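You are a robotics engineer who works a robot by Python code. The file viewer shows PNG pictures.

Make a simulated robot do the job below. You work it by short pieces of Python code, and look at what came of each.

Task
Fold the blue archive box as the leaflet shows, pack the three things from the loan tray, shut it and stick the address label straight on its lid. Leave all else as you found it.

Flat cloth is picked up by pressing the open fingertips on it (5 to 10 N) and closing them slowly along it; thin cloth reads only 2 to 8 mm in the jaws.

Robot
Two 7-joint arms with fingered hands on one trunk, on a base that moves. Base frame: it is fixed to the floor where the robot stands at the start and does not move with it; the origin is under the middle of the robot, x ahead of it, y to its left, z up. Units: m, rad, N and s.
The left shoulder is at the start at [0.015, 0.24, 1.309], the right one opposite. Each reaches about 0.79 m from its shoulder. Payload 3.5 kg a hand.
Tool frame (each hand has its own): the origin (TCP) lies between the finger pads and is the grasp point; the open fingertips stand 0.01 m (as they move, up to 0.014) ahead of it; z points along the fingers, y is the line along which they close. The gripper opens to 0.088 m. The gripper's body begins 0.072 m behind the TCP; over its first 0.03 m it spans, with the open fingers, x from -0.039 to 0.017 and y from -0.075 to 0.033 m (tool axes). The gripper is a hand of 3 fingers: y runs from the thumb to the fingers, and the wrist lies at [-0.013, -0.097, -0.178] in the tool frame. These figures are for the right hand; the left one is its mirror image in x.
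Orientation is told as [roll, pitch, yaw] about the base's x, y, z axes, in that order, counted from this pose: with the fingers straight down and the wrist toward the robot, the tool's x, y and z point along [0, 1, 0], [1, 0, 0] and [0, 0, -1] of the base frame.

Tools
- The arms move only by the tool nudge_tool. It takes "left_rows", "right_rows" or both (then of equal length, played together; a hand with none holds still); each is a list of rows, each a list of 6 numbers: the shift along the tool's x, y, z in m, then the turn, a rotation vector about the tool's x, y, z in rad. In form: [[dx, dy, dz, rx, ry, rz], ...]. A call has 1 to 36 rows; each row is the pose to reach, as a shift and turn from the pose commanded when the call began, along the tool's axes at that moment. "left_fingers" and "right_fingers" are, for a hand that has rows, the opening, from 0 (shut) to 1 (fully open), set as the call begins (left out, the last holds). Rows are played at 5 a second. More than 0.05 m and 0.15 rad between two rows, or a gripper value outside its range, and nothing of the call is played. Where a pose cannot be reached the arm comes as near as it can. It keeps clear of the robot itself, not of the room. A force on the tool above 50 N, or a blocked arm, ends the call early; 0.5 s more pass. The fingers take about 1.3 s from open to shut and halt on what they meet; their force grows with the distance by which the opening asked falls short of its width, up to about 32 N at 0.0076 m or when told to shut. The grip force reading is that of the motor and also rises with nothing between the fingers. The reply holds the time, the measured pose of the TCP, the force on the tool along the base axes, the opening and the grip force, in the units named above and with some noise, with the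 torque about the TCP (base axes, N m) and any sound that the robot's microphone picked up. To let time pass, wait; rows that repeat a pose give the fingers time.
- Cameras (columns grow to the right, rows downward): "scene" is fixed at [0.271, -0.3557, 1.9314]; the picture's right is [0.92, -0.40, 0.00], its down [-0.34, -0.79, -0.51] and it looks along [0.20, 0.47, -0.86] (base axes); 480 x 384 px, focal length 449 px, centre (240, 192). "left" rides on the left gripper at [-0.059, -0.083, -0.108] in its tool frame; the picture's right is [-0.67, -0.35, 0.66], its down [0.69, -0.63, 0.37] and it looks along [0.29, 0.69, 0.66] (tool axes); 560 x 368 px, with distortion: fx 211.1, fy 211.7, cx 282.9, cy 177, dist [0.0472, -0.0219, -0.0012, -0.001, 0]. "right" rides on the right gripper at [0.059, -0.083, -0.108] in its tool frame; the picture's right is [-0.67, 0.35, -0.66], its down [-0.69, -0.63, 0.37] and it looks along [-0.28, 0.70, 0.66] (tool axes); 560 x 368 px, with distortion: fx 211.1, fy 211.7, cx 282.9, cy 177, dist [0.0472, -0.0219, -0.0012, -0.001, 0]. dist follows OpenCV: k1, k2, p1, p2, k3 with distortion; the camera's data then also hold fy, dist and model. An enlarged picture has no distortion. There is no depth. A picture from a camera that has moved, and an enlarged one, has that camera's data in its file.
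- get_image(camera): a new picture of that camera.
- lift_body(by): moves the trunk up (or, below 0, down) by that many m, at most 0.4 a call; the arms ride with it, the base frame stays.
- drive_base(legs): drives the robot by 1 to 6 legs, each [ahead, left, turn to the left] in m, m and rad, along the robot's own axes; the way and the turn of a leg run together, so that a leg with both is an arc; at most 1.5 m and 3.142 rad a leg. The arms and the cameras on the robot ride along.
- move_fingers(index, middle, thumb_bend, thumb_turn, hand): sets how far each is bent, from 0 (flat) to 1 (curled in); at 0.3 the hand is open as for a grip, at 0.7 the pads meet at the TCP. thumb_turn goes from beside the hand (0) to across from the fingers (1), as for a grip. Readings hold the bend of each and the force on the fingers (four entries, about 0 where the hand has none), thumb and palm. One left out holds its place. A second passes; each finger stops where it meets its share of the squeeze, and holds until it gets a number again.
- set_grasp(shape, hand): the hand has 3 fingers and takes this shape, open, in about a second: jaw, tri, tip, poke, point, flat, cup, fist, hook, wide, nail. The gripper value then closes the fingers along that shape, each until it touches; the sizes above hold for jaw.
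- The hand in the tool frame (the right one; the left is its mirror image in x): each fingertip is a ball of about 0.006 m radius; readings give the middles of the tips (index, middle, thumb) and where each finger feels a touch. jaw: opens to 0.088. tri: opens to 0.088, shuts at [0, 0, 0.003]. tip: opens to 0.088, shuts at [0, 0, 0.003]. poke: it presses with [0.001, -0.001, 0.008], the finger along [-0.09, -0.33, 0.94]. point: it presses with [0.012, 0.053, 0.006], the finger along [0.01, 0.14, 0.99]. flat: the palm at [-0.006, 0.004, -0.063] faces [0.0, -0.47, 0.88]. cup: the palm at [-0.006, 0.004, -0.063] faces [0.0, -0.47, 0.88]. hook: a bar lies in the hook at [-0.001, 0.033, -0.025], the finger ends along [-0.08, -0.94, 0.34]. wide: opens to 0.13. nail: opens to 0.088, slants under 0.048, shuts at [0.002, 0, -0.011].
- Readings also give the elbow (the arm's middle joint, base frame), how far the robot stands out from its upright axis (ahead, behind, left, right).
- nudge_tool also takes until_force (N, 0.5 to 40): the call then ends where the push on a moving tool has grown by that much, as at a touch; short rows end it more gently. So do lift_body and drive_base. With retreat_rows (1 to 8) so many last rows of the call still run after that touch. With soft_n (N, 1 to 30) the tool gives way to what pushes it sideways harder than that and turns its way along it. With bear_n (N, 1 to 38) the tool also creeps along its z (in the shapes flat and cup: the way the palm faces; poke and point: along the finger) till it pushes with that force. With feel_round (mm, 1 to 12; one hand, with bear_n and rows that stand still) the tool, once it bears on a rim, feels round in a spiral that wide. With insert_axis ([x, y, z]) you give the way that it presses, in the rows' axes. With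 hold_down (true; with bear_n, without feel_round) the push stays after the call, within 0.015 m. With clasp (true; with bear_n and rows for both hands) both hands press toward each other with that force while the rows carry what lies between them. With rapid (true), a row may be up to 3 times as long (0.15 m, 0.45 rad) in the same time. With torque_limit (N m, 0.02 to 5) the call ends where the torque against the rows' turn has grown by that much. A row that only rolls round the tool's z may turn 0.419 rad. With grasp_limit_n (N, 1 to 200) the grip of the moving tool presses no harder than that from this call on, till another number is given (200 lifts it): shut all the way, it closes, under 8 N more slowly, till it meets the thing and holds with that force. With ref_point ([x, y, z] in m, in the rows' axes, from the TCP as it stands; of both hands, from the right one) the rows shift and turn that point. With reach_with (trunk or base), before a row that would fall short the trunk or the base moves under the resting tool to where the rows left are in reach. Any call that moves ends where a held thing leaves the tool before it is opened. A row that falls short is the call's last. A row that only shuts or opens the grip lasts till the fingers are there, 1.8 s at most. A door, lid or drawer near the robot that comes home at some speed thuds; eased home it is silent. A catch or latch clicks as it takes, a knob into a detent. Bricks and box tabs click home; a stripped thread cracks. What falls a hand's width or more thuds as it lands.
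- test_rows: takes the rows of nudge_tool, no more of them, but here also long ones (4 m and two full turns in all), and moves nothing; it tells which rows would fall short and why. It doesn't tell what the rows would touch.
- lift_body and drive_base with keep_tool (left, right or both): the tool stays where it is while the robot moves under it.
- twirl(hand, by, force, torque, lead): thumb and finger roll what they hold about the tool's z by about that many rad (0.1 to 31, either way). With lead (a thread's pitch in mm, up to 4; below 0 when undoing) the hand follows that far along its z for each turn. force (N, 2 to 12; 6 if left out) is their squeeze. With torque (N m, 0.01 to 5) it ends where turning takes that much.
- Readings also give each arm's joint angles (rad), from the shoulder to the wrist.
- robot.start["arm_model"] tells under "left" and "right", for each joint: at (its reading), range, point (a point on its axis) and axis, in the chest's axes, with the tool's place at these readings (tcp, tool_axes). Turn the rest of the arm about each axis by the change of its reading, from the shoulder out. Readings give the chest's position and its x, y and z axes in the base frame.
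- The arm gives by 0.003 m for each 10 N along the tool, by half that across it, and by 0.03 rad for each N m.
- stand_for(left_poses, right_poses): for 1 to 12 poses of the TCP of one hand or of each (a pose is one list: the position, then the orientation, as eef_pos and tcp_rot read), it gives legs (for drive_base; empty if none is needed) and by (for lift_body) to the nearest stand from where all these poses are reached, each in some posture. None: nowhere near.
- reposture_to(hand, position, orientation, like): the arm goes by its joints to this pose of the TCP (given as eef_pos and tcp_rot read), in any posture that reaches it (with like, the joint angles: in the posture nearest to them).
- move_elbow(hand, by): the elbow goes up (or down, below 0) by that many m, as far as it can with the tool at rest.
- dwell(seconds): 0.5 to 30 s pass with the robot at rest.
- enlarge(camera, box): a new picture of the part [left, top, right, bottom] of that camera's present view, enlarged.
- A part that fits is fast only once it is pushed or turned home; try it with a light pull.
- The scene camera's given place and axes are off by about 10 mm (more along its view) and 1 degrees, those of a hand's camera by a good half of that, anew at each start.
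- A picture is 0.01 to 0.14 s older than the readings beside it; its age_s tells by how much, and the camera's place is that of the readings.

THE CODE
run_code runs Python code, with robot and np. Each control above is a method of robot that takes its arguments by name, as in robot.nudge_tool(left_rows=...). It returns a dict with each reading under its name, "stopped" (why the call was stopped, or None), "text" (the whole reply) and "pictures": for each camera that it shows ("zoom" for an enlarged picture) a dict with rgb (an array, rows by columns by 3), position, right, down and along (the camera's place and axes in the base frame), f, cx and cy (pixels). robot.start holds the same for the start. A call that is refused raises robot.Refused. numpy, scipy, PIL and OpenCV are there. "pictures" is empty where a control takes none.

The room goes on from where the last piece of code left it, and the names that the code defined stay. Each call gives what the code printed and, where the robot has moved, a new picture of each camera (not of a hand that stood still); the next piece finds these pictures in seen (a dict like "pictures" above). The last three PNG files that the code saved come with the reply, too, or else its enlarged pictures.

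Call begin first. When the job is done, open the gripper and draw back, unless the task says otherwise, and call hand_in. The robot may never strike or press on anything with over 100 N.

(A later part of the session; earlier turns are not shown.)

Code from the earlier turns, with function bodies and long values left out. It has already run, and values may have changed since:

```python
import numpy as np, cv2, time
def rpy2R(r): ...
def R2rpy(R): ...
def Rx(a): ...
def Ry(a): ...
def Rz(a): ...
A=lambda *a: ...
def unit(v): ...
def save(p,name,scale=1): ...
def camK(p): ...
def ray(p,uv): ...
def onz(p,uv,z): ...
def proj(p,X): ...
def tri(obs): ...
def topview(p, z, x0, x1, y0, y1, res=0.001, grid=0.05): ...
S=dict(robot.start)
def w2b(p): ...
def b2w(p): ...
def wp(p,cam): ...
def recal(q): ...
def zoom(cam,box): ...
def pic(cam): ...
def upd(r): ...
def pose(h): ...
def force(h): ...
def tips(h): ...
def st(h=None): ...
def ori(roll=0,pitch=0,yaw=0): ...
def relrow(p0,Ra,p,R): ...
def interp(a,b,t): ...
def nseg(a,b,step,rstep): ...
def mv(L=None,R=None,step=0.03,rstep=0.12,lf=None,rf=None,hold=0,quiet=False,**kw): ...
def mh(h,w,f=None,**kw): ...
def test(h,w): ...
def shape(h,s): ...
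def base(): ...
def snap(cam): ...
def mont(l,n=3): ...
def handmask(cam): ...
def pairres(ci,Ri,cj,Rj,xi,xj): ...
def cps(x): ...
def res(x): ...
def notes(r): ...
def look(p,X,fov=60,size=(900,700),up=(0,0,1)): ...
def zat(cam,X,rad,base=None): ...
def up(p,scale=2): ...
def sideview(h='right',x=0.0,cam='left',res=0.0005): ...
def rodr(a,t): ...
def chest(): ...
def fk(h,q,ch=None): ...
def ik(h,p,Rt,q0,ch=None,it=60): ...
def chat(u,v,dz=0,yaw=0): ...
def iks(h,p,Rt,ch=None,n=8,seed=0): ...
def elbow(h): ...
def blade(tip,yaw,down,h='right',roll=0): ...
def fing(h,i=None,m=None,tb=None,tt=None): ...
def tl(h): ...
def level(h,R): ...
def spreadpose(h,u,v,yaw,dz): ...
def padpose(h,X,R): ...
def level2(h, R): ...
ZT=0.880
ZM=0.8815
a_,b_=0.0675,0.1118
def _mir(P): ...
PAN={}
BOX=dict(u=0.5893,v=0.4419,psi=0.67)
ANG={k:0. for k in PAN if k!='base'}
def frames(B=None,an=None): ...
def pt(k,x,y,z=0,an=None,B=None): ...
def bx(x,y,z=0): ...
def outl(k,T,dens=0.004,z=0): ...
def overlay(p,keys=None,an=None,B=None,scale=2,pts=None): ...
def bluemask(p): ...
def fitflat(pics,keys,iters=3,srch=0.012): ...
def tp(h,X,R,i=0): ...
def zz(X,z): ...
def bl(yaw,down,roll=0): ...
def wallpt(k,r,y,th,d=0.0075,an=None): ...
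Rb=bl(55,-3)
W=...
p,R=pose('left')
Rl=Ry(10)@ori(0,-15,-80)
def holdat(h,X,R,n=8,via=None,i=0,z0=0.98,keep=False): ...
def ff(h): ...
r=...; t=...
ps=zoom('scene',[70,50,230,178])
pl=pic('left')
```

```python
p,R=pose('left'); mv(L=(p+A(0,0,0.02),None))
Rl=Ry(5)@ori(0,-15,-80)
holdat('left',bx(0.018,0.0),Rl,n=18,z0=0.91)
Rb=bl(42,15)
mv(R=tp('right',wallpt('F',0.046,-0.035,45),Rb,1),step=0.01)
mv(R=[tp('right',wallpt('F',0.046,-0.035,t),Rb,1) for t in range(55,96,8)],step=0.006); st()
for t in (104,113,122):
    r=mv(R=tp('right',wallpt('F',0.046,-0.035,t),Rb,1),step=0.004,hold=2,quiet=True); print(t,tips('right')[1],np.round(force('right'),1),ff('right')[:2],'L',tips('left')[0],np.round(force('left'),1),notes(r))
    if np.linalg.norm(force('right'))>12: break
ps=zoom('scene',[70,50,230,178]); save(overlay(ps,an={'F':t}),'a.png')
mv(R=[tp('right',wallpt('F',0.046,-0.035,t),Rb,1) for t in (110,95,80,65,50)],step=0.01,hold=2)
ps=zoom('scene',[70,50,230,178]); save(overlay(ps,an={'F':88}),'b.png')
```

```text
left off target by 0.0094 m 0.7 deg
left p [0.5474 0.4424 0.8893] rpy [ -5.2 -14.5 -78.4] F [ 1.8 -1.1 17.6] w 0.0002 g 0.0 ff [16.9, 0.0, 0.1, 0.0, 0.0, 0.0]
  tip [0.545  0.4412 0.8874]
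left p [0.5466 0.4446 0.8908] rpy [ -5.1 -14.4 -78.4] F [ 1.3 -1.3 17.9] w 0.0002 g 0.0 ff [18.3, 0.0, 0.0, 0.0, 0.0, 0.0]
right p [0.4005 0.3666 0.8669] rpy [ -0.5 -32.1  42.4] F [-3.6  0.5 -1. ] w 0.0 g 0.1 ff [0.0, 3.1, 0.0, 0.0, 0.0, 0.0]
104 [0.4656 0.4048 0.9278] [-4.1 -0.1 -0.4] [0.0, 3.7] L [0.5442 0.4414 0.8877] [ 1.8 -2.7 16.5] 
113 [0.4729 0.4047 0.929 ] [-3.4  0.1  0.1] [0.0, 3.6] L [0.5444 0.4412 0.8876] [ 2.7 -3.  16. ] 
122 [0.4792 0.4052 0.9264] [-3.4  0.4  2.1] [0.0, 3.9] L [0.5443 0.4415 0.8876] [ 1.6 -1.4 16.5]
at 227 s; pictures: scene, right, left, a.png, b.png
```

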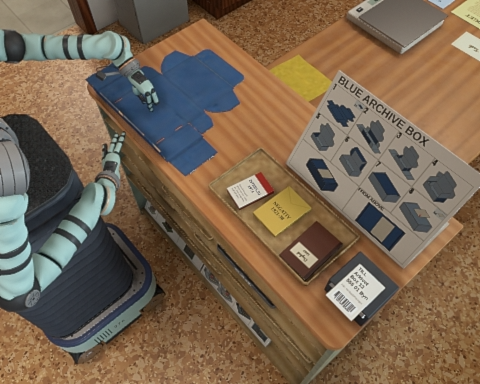

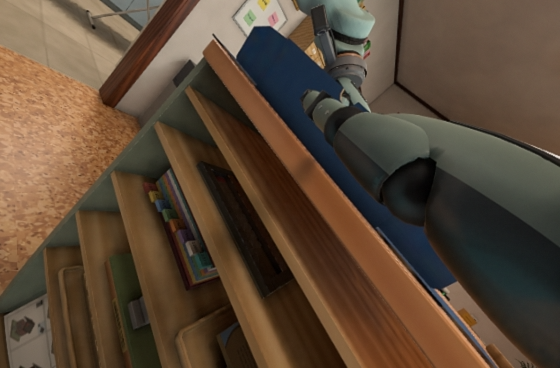

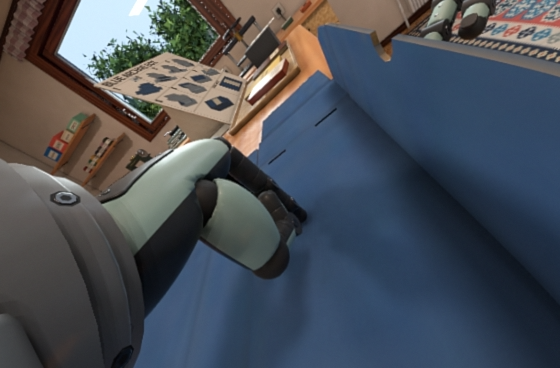

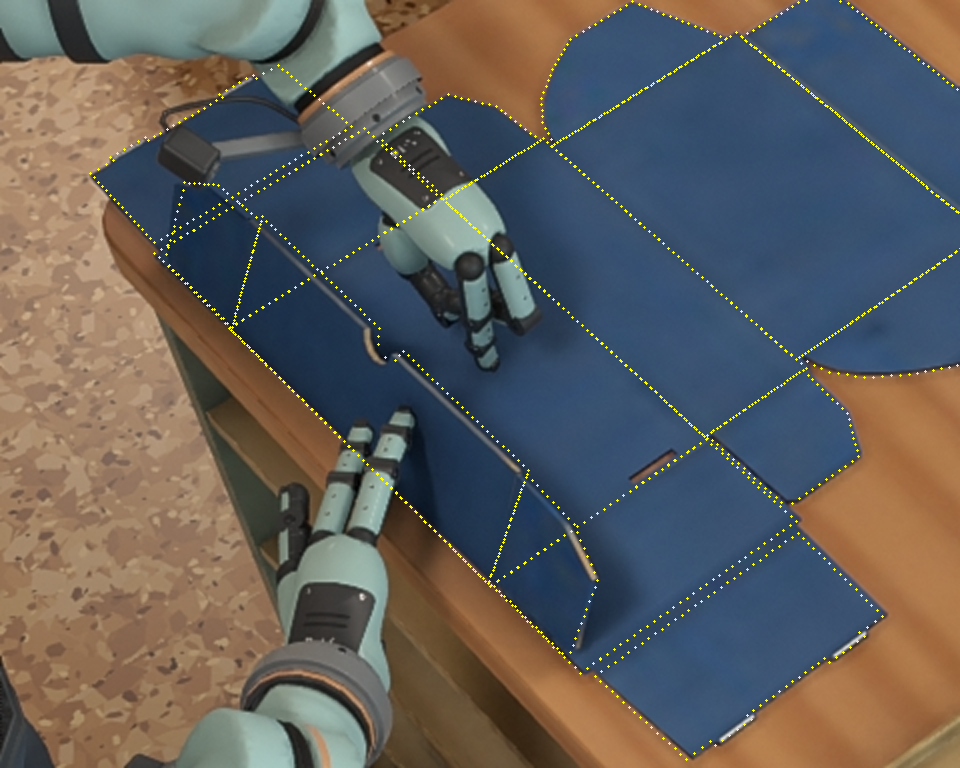

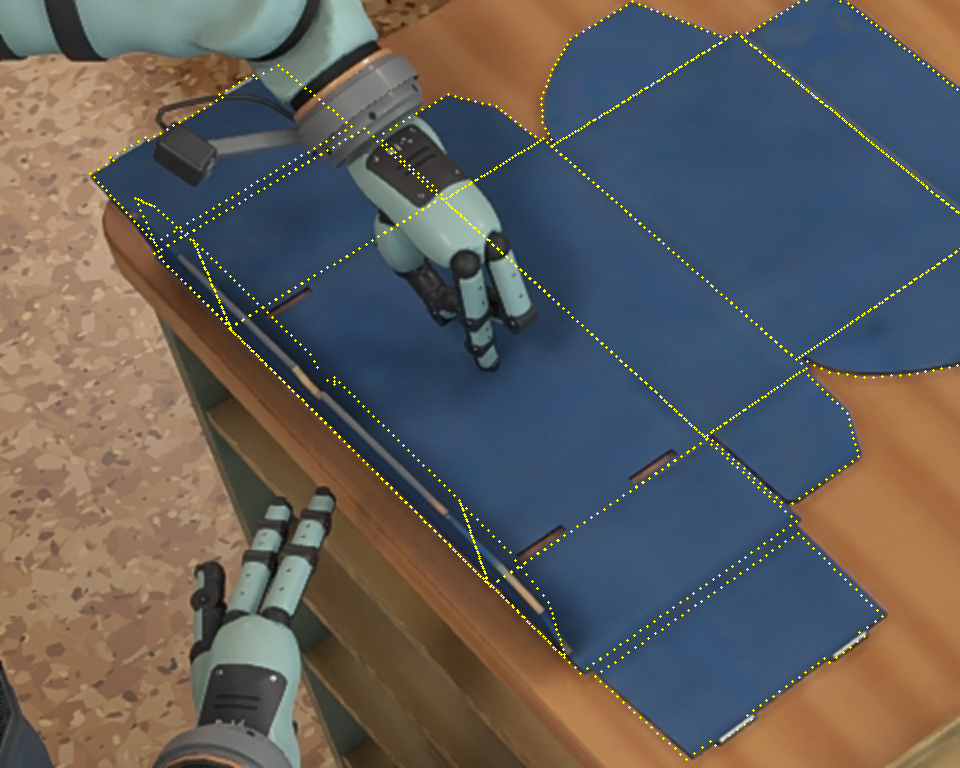

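```python
def fitang(k,obs,an=None,scale=2,rng=(-30,200)):
    """obs: list of (picture, panel, (x,y), pixel in the scaled picture)"""
    best=[]
    for t in np.arange(rng[0],rng[1],0.5):
        T=frames(None,{**(an or {}),k:t}); e=0
        for p,kk,xy,uv in obs:
            R,tt=T[kk]; e+=np.sum((proj(p,tt+R@A(*xy,0))[0]-((np.array(uv)+.5)/scale-.5))**2)
        best.append((e,t))
    e,t=min(best); return t,round(float(np.sqrt(e/len(obs))),2)
print(fitang('F',[(ps,'F',(-.1345,-.11),(447,515)),(ps,'F',(-.1345,.11),(180,256))]))
mv(R=[tp('right',wallpt('F',0.046,-0.035,t),Rb,1) for t in range(60,101,10)],step=0.008)
Rb2=bl(42,28)
mv(R=[tp('right',wallpt('F',0.046,-0.035,t),bl(42,15+13*(t-100)/38),1) for t in range(103,139,5)],step=0.004,hold=3); st()
psa=zoom('scene',[70,50,230,178]); save(overlay(psa,an={'F':135}),'a.png')
mv(R=[tp('right',wallpt('F',0.046,-0.035,t),bl(42,15+13*max(0,t-100)/38),1) for t in (125,110,95,80,65,50)],step=0.01,hold=2)
ps=zoom('scene',[70,50,230,178]); save(overlay(ps,an={'F':90}),'b.png')
```

```text
(np.float64(80.0), 2.67)
   right off target by 0.0032 m 0.4 deg
left p [0.5465 0.4459 0.8908] rpy [ -5.  -14.4 -78.5] F [-0.6  3.8 16.9] w 0.0002 g 0.1 ff [16.7, 0.1, 0.0, 0.1, 0.0, 0.1]
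right p [0.4278 0.3588 0.8746] rpy [ -0.4 -19.7  42.3] F [-4.  -0.2  2.1] w 0.0 g 0.1 ff [0.1, 4.7, 0.0, 0.0, 0.0, 0.0]
at 235 s; pictures: scene, a.png, b.png
```

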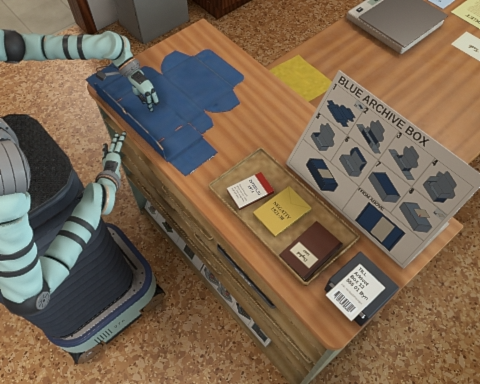

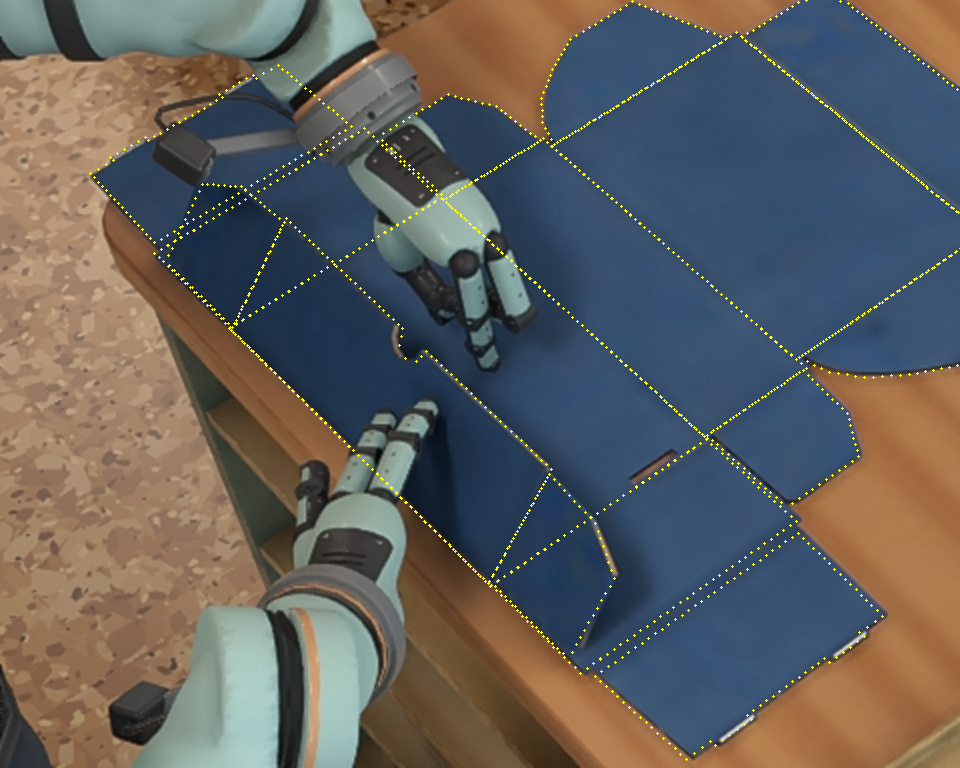

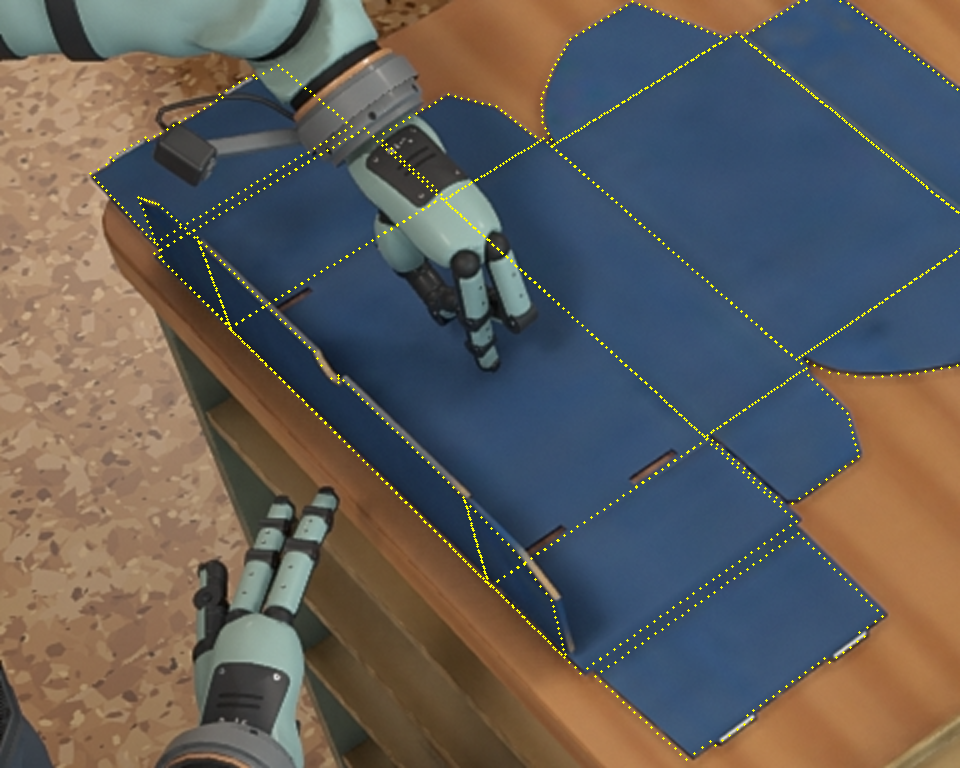

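```python
ANG['F']=91
mv(R=[tp('right',(0.38,0.30,0.99),bl(42,20),1),tp('right',(0.52,0.15,1.0),bl(60,25),1)])
p,R=pose('left'); mv(L=[(p+A(0,0,0.02),None),(p+A(0,0,0.13),None)])
shape('left','jaw')
ps=zoom('scene',[70,30,270,190]); fitflat([ps],[k for k in PAN if k not in('F','eFL','eFR')])
X=bx(-a_-0.001,0.0,0.042); Rg=ori(0,0,BOX['psi'])
mv(L=[(X+A(0,0,0.08),Rg)],lf=0.55); print(tl('left'))
mv(L=[(X,Rg)],step=0.015); st('left')
ps=zoom('scene',[70,50,230,178]); save(overlay(ps),'a.png')
```

```text
left off target by 0.0123 m 0.6 deg
fit {'u': 0.5288, 'v': 0.4401, 'psi': 1.5476} 174 grow -0.0002 med 0.0004
   left off target by 0.0034 m 0.3 deg
[[-0.0055  0.03    0.003 ]
 [ 0.0092  0.0297  0.0034]
 [ 0.0001 -0.0306  0.0027]]
left p [0.4607 0.4407 0.9233] rpy [ 0.  -0.4  1.9] F [-0.4 -0.3  0.4] w 0.0479 g 0.1 ff [0.1, 0.0, 0.0, 0.1, 0.1, 0.1]
at 247 s; pictures: scene, right, left, a.png
```

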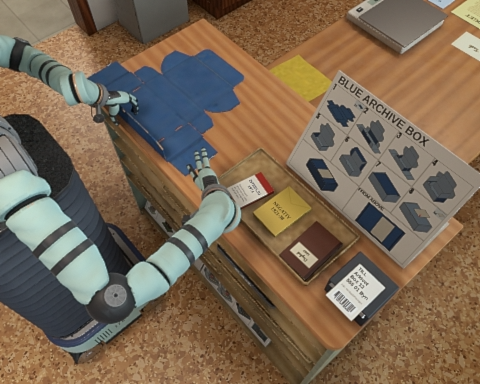

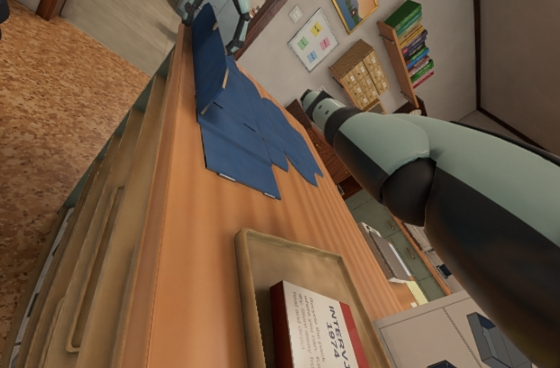

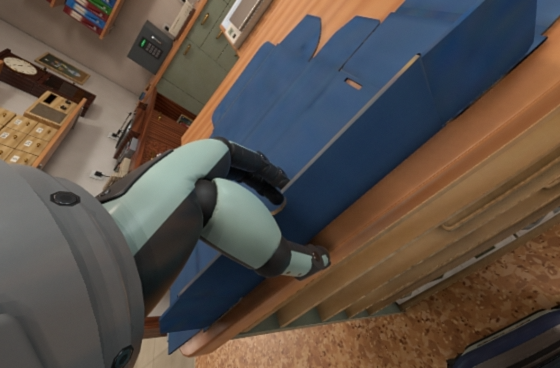

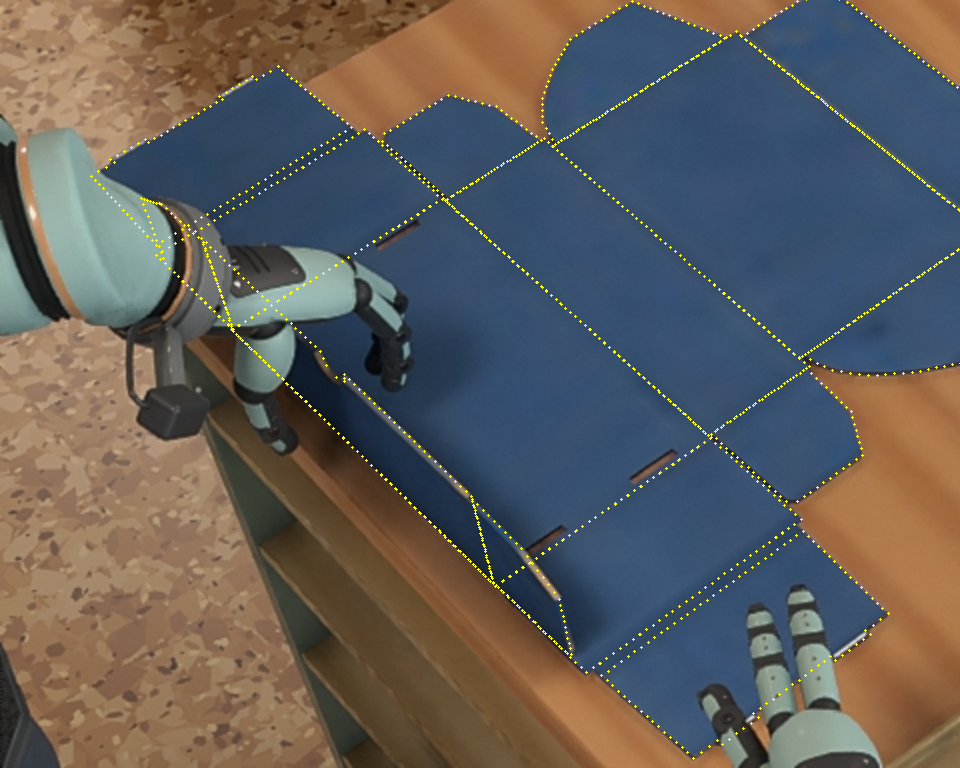

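```python
mv(L=(None,None),lf=0,hold=6,grasp_limit_n=12); st('left'); print(tl('left'))
p,R=pose('left')
mv(L=(p+A(-0.06,-0.015,0),Rz(-1.5)@R),step=0.006); st('left'); print(tl('left'))
BOX['u']-=0.06; BOX['v']-=0.015; BOX['psi']-=1.5
ps=zoom('scene',[70,40,270,200]); fitflat([ps],[k for k in PAN if k not in('F','eFL','eFR')]); save(overlay(ps),'a.png')
```

```text
left p [0.4606 0.4409 0.9236] rpy [ 0.  -0.4  1.9] F [ 0.9 -0.1  0.1] w 0.0001 g 11.8 ff [9.6, 3.0, 0.0, 0.0, 12.5, 0.1]
[[-0.0093  0.0003  0.0025]
 [ 0.0079  0.0015  0.0028]
 [-0.0009 -0.0101  0.0025]]
left p [0.4005 0.4251 0.9243] rpy [-0.3  0.   0.6] F [-0.4 -0.1  0.5] w 0.0001 g 11.9 ff [7.9, 4.4, 0.0, 0.0, 12.3, 0.1]
[[-0.0049  0.0011  0.0036]
 [ 0.0082  0.002   0.0032]
 [-0.0011 -0.0093  0.003 ]]
fit {'u': 0.4647, 'v': 0.4189, 'psi': -3.8121} 153 grow -0.0003 med 0.0004
at 253 s; pictures: scene, left, a.png
```

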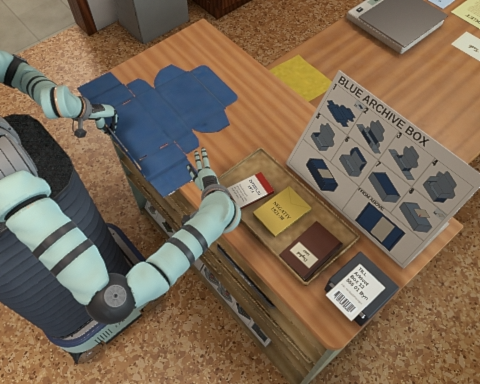

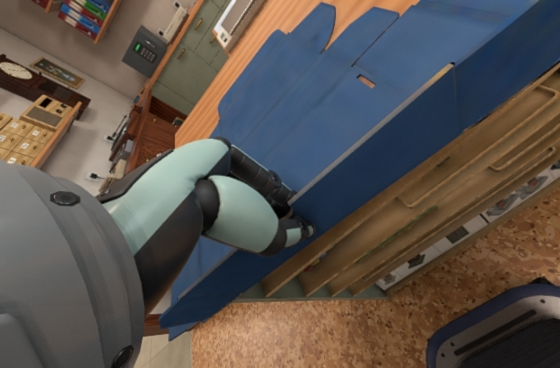

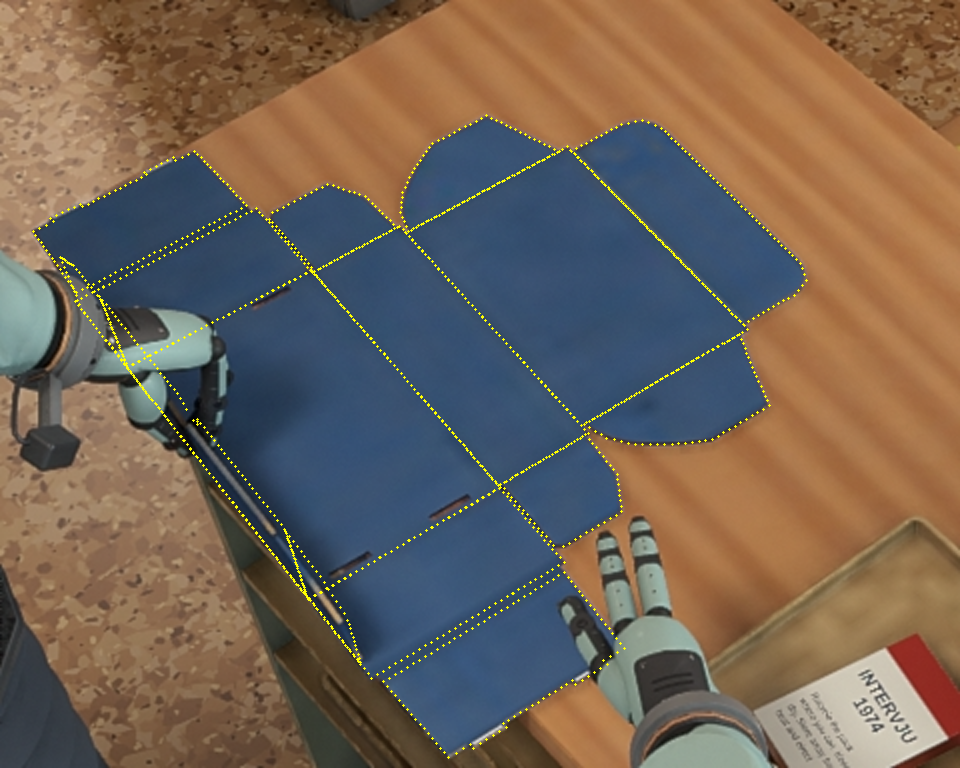

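```python
def rigid(P,R,c,t=(0,0,0)): return (np.array(c)+R@(P[0]-np.array(c))+np.array(t),R@P[1])
mv(L=rigid(pose('left'),Rz(3.5),bx(0.0,0)),step=0.004,rstep=0.02)
BOX['psi']+=3.5
ps=zoom('scene',[70,40,270,200]); fitflat([ps],[k for k in PAN if k not in('F','eFL','eFR')])
P0=pose('left'); piv=A(0.446,0.42,ZT)
mv(L=[rigid(P0,Ry(-t),piv) for t in (3,6,9,11)],step=0.003,rstep=0.03,hold=2); st('left')
Bt=dict(BOX); c=piv+Ry(-10)@(A(BOX['u'],BOX['v'],ZM)-piv); Bt.update(u=c[0],z=c[2],pitch=-10)
ps=zoom('scene',[70,40,270,200]); save(overlay(ps,B=Bt),'a.png')
pr=pic('right'); save(overlay(pr,B=Bt),'b.png')
```

```text
fit {'u': 0.464, 'v': 0.4155, 'psi': -2.7514} 156 grow -0.0003 med 0.0004
left p [0.3929 0.4211 0.915 ] rpy [ -0.9 -10.8   3.8] F [0.1 1.  1.6] w 0.0001 g 11.9 ff [8.5, 5.2, 0.1, 0.1, 13.2, 0.0]
at 256 s; pictures: scene, left, a.png, b.png
```

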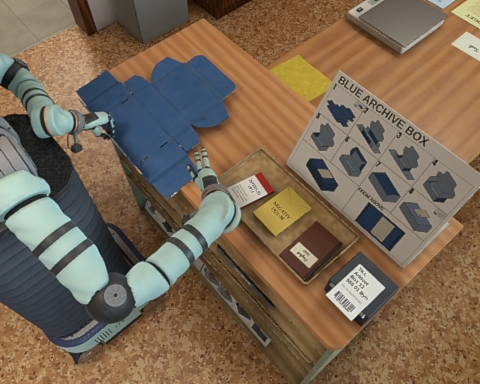

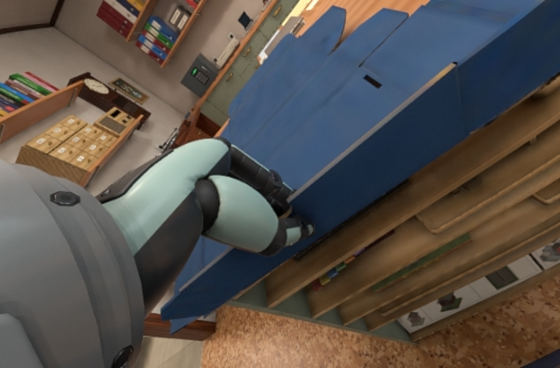

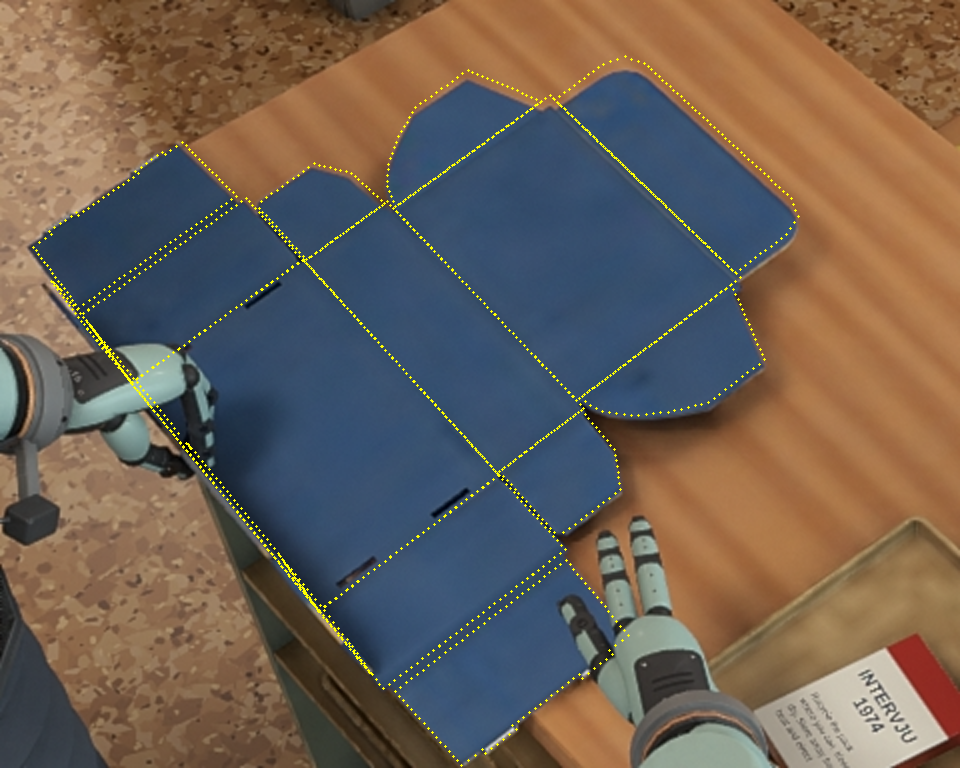

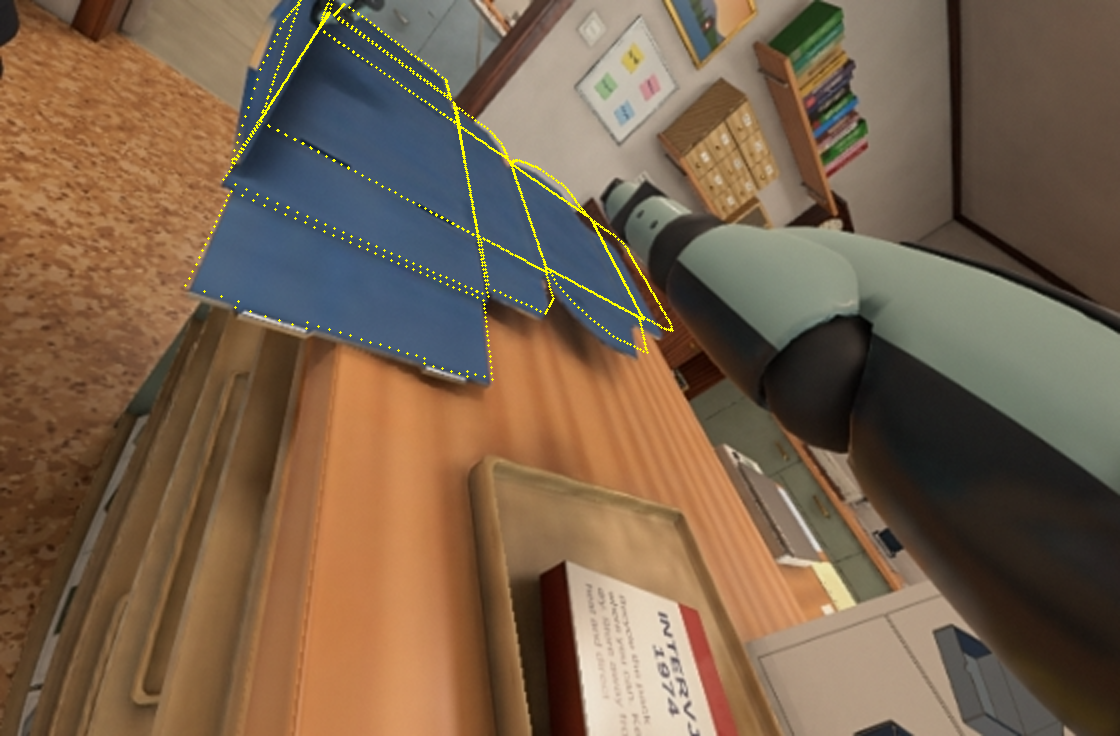

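```python
mv(L=[rigid(P0,Ry(-t),piv) for t in (13,15)],step=0.003,rstep=0.03,hold=2); st('left')
Rb=bl(66,27)
X1=zz(bx(0.222,-0.133),ZT+0.011); X0=X1-0.06*(Rz(66)@A(1,0,0))
W=[tp('right',X0+A(0,0,0.06),Rb,1),tp('right',X0,Rb,1),tp('right',X1,Rb,1)]
print(test('right',W)); print(tl('right'))
r=mv(R=W[:2],step=0.02); print(tips('right'))
pr=pic('right'); save(look(pr,X1,60),'b.png')
```

```text
left p [0.39  0.421 0.911] rpy [ -1.1 -15.1   3.5] F [-1.2 -1.8  2. ] w 0.0001 g 12.1 ff [8.5, 5.0, 0.1, 0.1, 13.3, 0.1]
every row is in reach
right fingertips at the last pose, as now bent (base frame): [[0.539, 0.466, 0.894], [0.558, 0.473, 0.891], [0.51, 0.43, 0.898]]
[[ 0.0084  0.0817 -0.0217]
 [-0.009   0.0892 -0.0165]
 [ 0.0331  0.0466 -0.0389]]
[[0.6345 0.2173 0.8938]
 [0.654  0.2182 0.8914]
 [0.5959 0.1922 0.8979]]
at 261 s; pictures: scene, right, left, b.png
```

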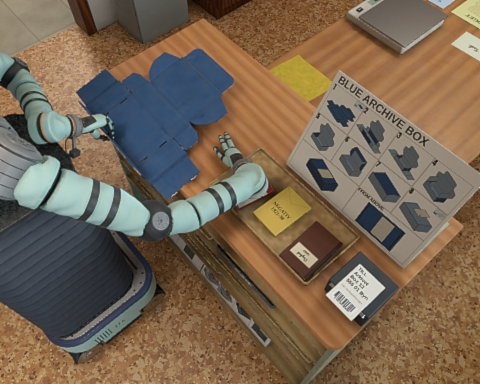

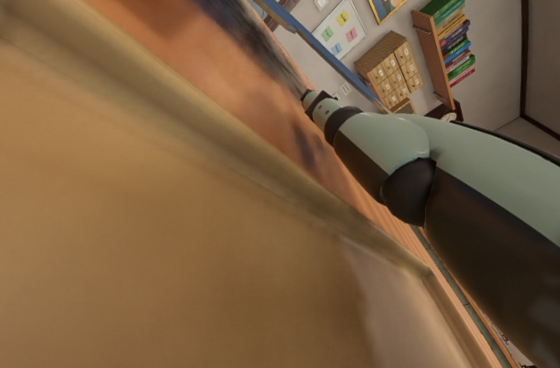

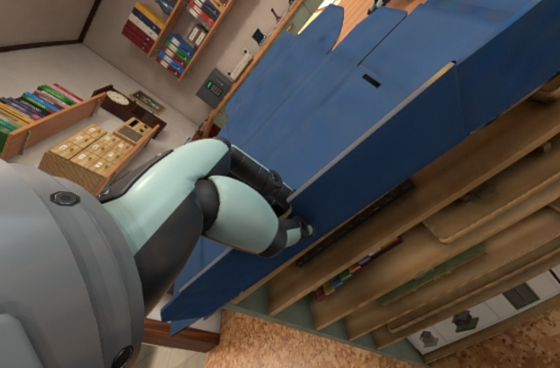

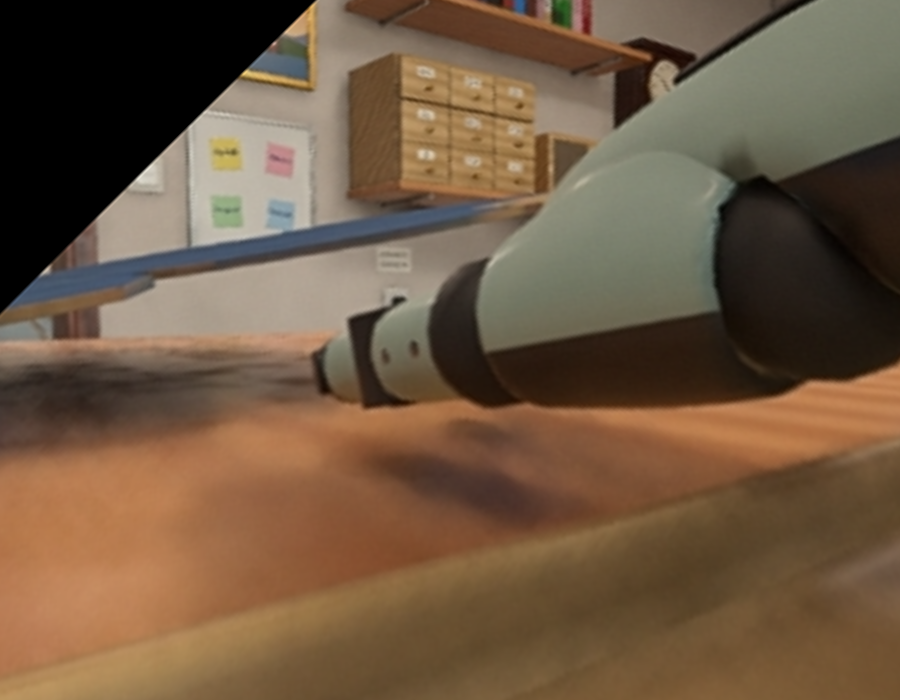

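```python
print(pr['position']); st('right')
r=mv(R=tp('right',X1+A(0,0,0.004),Rb,1),step=0.01); st('right')
mv(L=[rigid(P0,Ry(-t),piv) for t in (10,5,0)],step=0.003,rstep=0.03,hold=1); st()
mv(L=(None,None),lf=0.6,hold=4,grasp_limit_n=200)
p,R=pose('left'); mv(L=(p+A(0,0,0.09),None),step=0.02)
shape('left','poke')
ps=zoom('scene',[70,40,270,200]); save(overlay(ps),'a.png')
```

```text
[0.5214 0.0767 0.9088]
right p [0.6134 0.1507 0.8455] rpy [ -0.1 -19.9  65.5] F [ 0.1 -0.3  0. ] w 0.0 g 0.0 ff [0.0, 0.0, 0.0, 0.0, 0.0, 0.1]
right p [0.6388 0.204  0.8499] rpy [ -0.1 -20.2  66.1] F [ 0.9 -0.3  0.4] w 0.0 g 0.0 ff [0.0, 0.1, 0.1, 0.0, 0.0, 0.1]
left p [0.4016 0.4209 0.9232] rpy [0.  0.  3.8] F [ 0.5 -0.6 -0.6] w 0.0001 g 11.8 ff [8.7, 5.1, 0.0, 0.0, 13.8, 0.0]
right p [0.6407 0.2028 0.8485] rpy [  0.1 -20.   66.1] F [ 0.7 -0.5 -0.6] w 0.0806 g 0.1 ff [0.5, 0.0, 0.0, 0.1, 0.0, 0.0]
at 271 s; pictures: scene, right, left, a.png
```

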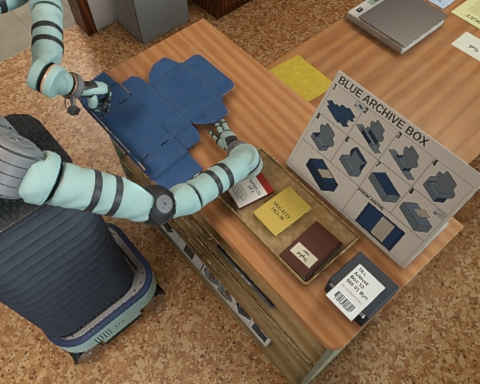

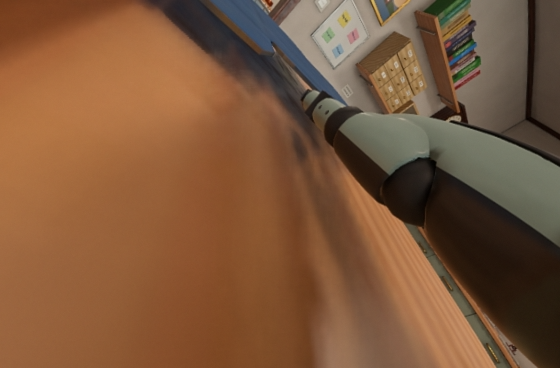

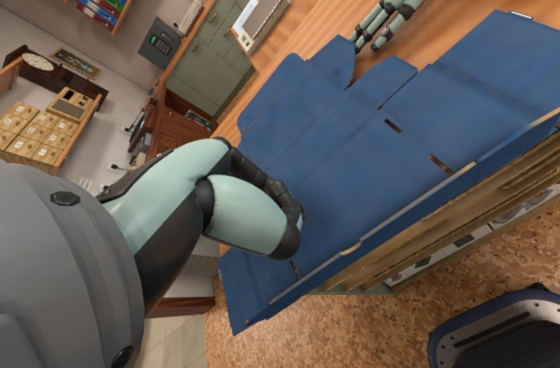

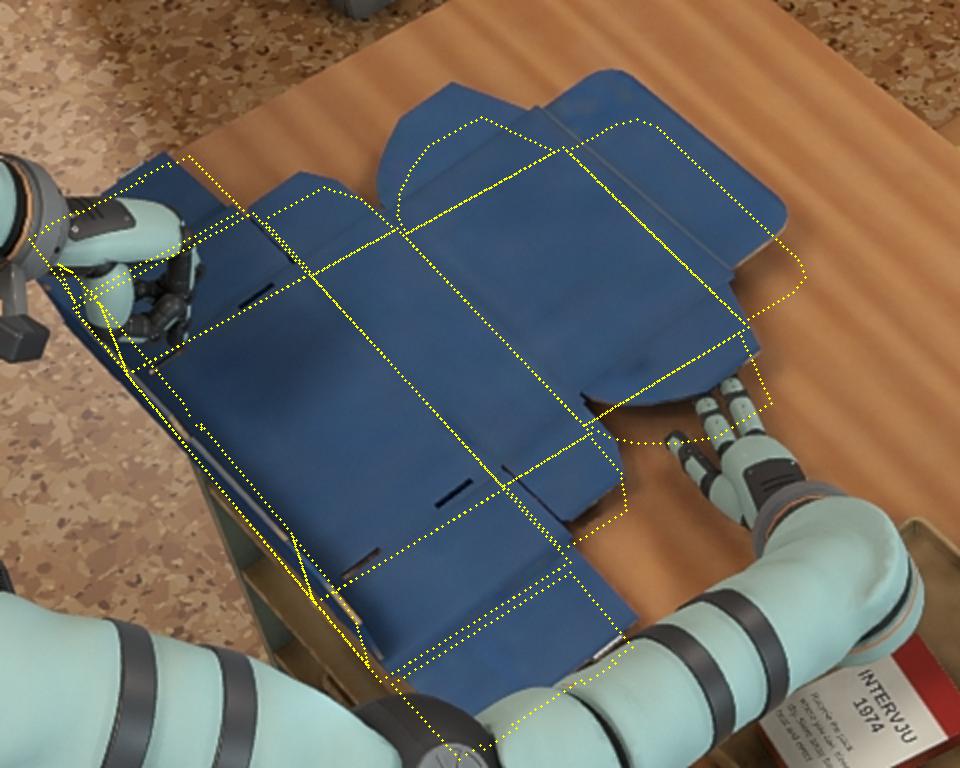

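```python
lib6=r'''
def zz(X,z): return A(X[0],X[1],z)
def tl(h): return np.array(S[h+'_fingertips'])
def ff(h): return S[h+'_finger forces']
def tp(h,X,R,i=0): return np.array(X,float)-R@tl(h)[i],R
def body(h,P=None):
    """rough spheres of the hand behind the fingers: name -> (centre, radius)"""
    p,R=P or pose(h); s=1 if h=='right' else -1
    L={'cam':((0.059,-0.083,-0.108),0.022),'strut':((0.035,-0.07,-0.105),0.012),'flange':((-0.013,-0.055,-0.10),0.036),'wrist0':((-0.013,-0.085,-0.13),0.046),'wrist':((-0.013,-0.097,-0.178),0.05),
       'palm':((-0.005,-0.015,-0.088),0.02),'knI':((0.006,0.027,-0.066),0.009),'knM':((-0.012,0.027,-0.066),0.009),'thb':((0.003,-0.025,-0.065),0.015)}
    return {k:(p+R@A(s*c[0],c[1],c[2]),r) for k,(c,r) in L.items()}
def _dpoly(q,P):
    P=np.array(P); d=1e9
    for i in range(len(P)):
        a,b=P[i],P[(i+1)%len(P)]; t=np.clip((q-a)@(b-a)/((b-a)@(b-a)),0,1); d=min(d,np.linalg.norm(a+t*(b-a)-q))
    return 0. if cv2.pointPolygonTest((P*1000).astype(np.float32),(float(q[0]*1000),float(q[1]*1000)),False)>=0 else d
def dbox(X,T,keys=None):
    out=[]
    for k in (keys or PAN):
        R,t=T[k]; q=R.T@(X-t); out.append((float(np.hypot(_dpoly(q[:2],PAN[k][2]),q[2]))-0.0015,k))
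    return min(out)
def dtable(X):
    d=np.maximum(np.maximum(A(0.441,-0.42,0)-X,X-A(0.931,0.673,ZT)),0); dt=np.linalg.norm(d)
    d=np.maximum(np.maximum(A(0.51,-0.27,0)-X,X-A(0.72,0.125,ZT+0.03)),0)
    return min((float(dt),'table'),(float(np.linalg.norm(d)),'tray'))
def clear(h,P=None,an=None,extra=(),B=None):
    T=frames(B,an); o=[]
    for k,(c,r) in list(body(h,P).items())+list(extra):
        d,w=min(dbox(c,T),dtable(c)); o.append((round(d-r,3),k,w))
    return sorted(o)[:3]
def hh(PL=None,PR=None):
    return min((round(float(np.linalg.norm(c1-c2)-r1-r2),3),k1,k2) for k1,(c1,r1) in body('left',PL).items() for k2,(c2,r2) in body('right',PR).items())
'''
open('/workdir/lib6.py','w').write(lib6); exec(lib6)
BOX.update(psi=-0.5,u=0.463,v=0.417)
Rl=Ry(-8)@ori(0,-18,-55)
print(clear('left',tp('left',zz(bx(0.025,-0.02),0.888),Rl),{'B':85}))
X=bx(0.025,-0.02)
mv(L=[tp('left',zz(X,0.99),Rl),tp('left',zz(X,0.91),Rl)],step=0.025)
mv(L=tp('left',zz(X,0.88),Rl),step=0.002,until_force=4,quiet=True)
mv(L=(None,None),hold=5,bear_n=16,quiet=True); st(); print(tips('left')[0])
ps=zoom('scene',[70,40,270,200]); pl=pic('left'); fitflat([ps,pl],['oL','iL','oR','iR']); save(overlay(ps,an={'B':8}),'a.png')
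```

```text
[(-0.012, 'wrist0', 'F'), (-0.003, 'strut', 'F'), (0.006, 'flange', 'F')]
left p [0.4869 0.4003 0.8897] rpy [  7.1 -22.8 -57.6] F [-4.2  1.4 15.5] w 0.0 g 0.0 ff [15.4, 0.0, 0.0, 0.0, 0.0, 0.0]
right p [0.639  0.2053 0.8503] rpy [  0.1 -20.   66. ] F [ 0.6 -0.5 -0.2] w 0.0 g 0.1 ff [0.9, 0.0, 0.0, 0.0, 0.0, 0.0]
[0.4858 0.3985 0.8868]
fit {'u': 0.4634, 'v': 0.4212, 'psi': 0.3588} 46 grow 0.0000 med 0.0002
at 280 s; pictures: scene, left, a.png
```

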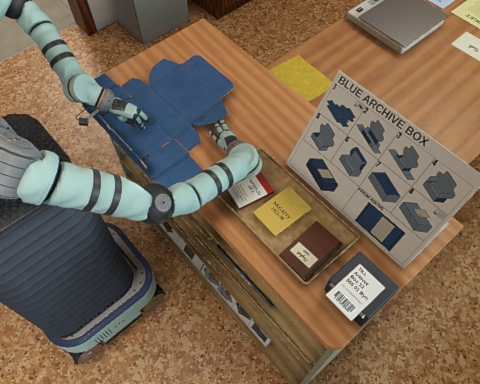

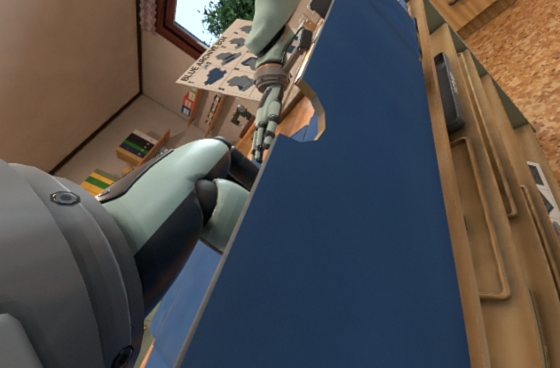

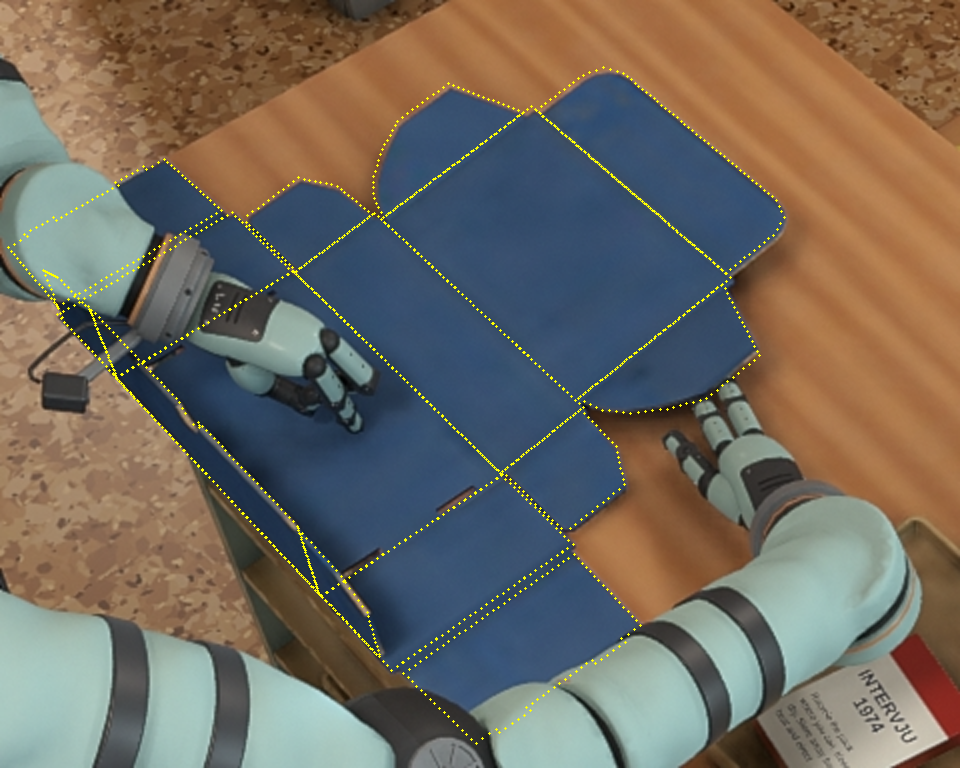

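```python
def bpose(t,x=0.215,y=-0.133):
    X=pt('dR',x,y,-0.0085,{'B':t}); yaw=np.interp(t,[8,35,55,75,140],[66,72,82,90,95]); dn=np.interp(t,[8,20,40,70],[27,22,14,8])
    return tp('right',X,bl(yaw,dn),0)
ts=[14,20,30,40,50,60,70,80]
print(test('right',[bpose(t) for t in ts]))
for t in ts: print(t,clear('right',bpose(t),{'B':t}),clear('left',None,{'B':t})[:2],hh(None,bpose(t)))
for t0,t1 in ((12,24),(28,44)):
    r=mv(R=[bpose(t) for t in range(t0,t1+1,4)],step=0.008,hold=1); st()
    if r['stopped']: break
ps=zoom('scene',[70,30,270,190]); save(overlay(ps,an={'B':40}),'a.png')
```

```text
every row is in reach
right fingertips at the last pose, as now bent (base frame): [[0.446, 0.452, 1.025], [0.46, 0.468, 1.028], [0.434, 0.409, 1.02]]
14 [(-0.009, 'flange', 'tray'), (-0.007, 'wrist0', 'tray'), (0.003, 'cam', 'tray')] [(-0.013, 'wrist0', 'F'), (-0.005, 'strut', 'F')] (0.224, 'knM', 'knI')
20 [(-0.002, 'flange', 'tray'), (0.0, 'wrist0', 'tray'), (0.007, 'cam', 'tray')] [(-0.013, 'wrist0', 'F'), (-0.005, 'strut', 'F')] (0.222, 'knM', 'knI')
30 [(0.01, 'flange', 'tray'), (0.01, 'wrist0', 'tray'), (0.017, 'cam', 'tray')] [(-0.013, 'wrist0', 'F'), (-0.005, 'strut', 'F')] (0.218, 'knM', 'knI')
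40 [(0.018, 'wrist0', 'tray'), (0.02, 'flange', 'tray'), (0.025, 'cam', 'tray')] [(-0.013, 'wrist0', 'F'), (-0.005, 'strut', 'F')] (0.215, 'knM', 'knI')
50 [(0.03, 'knI', 'dR'), (0.031, 'wrist0', 'tray'), (0.034, 'flange', 'tray')] [(-0.013, 'wrist0', 'F'), (-0.005, 'strut', 'F')] (0.211, 'knM', 'knI')
60 [(0.031, 'knI', 'dR'), (0.036, 'knM', 'dR'), (0.04, 'wrist0', 'tray')] [(-0.013, 'wrist0', 'F'), (-0.005, 'strut', 'F')] (0.206, 'knM', 'knI')
70 [(0.032, 'knI', 'dR'), (0.038, 'knM', 'dR'), (0.045, 'wrist0', 'tray')] [(-0.013, 'wrist0', 'F'), (-0.005, 'strut', 'F')] (0.2, 'knI', 'knI')
80 [(0.032, 'knI', 'dR'), (0.04, 'knM', 'dR'), (0.053, 'wrist0', 'tray')] [(-0.013, 'wrist0', 'F'), (-0.005, 'strut', 'F')] (0.192, 'knI', 'knI')
left p [0.4871 0.4015 0.8907] rpy [  7.2 -22.9 -57.6] F [-1.9  2.5 17. ] w 0.0 g 0.1 ff [16.6, 0.1, 0.0, 0.0, 0.0, 0.1]
right p [0.6573 0.2291 0.8817] rpy [ -0.2 -26.6  69.5] F [ 1.6 -0.5 -1.5] w 0.0808 g 0.0 ff [2.0, 0.0, 0.0, 0.0, 0.0, 0.0]
left p [0.4895 0.3991 0.8903] rpy [  7.4 -22.9 -57.6] F [-0.5  1.1 15.3] w 0.0 g 0.0 ff [15.3, 0.0, 0.1, 0.0, 0.0, 0.0]
right p [0.6391 0.2301 0.9171] rpy [  0.3 -33.6  76.4] F [ 1.2 -0.5 -2.4] w 0.0808 g 0.1 ff [2.6, 0.0, 0.0, 0.0, 0.0, 0.1]
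at 285 s; pictures: scene, right, a.png
```

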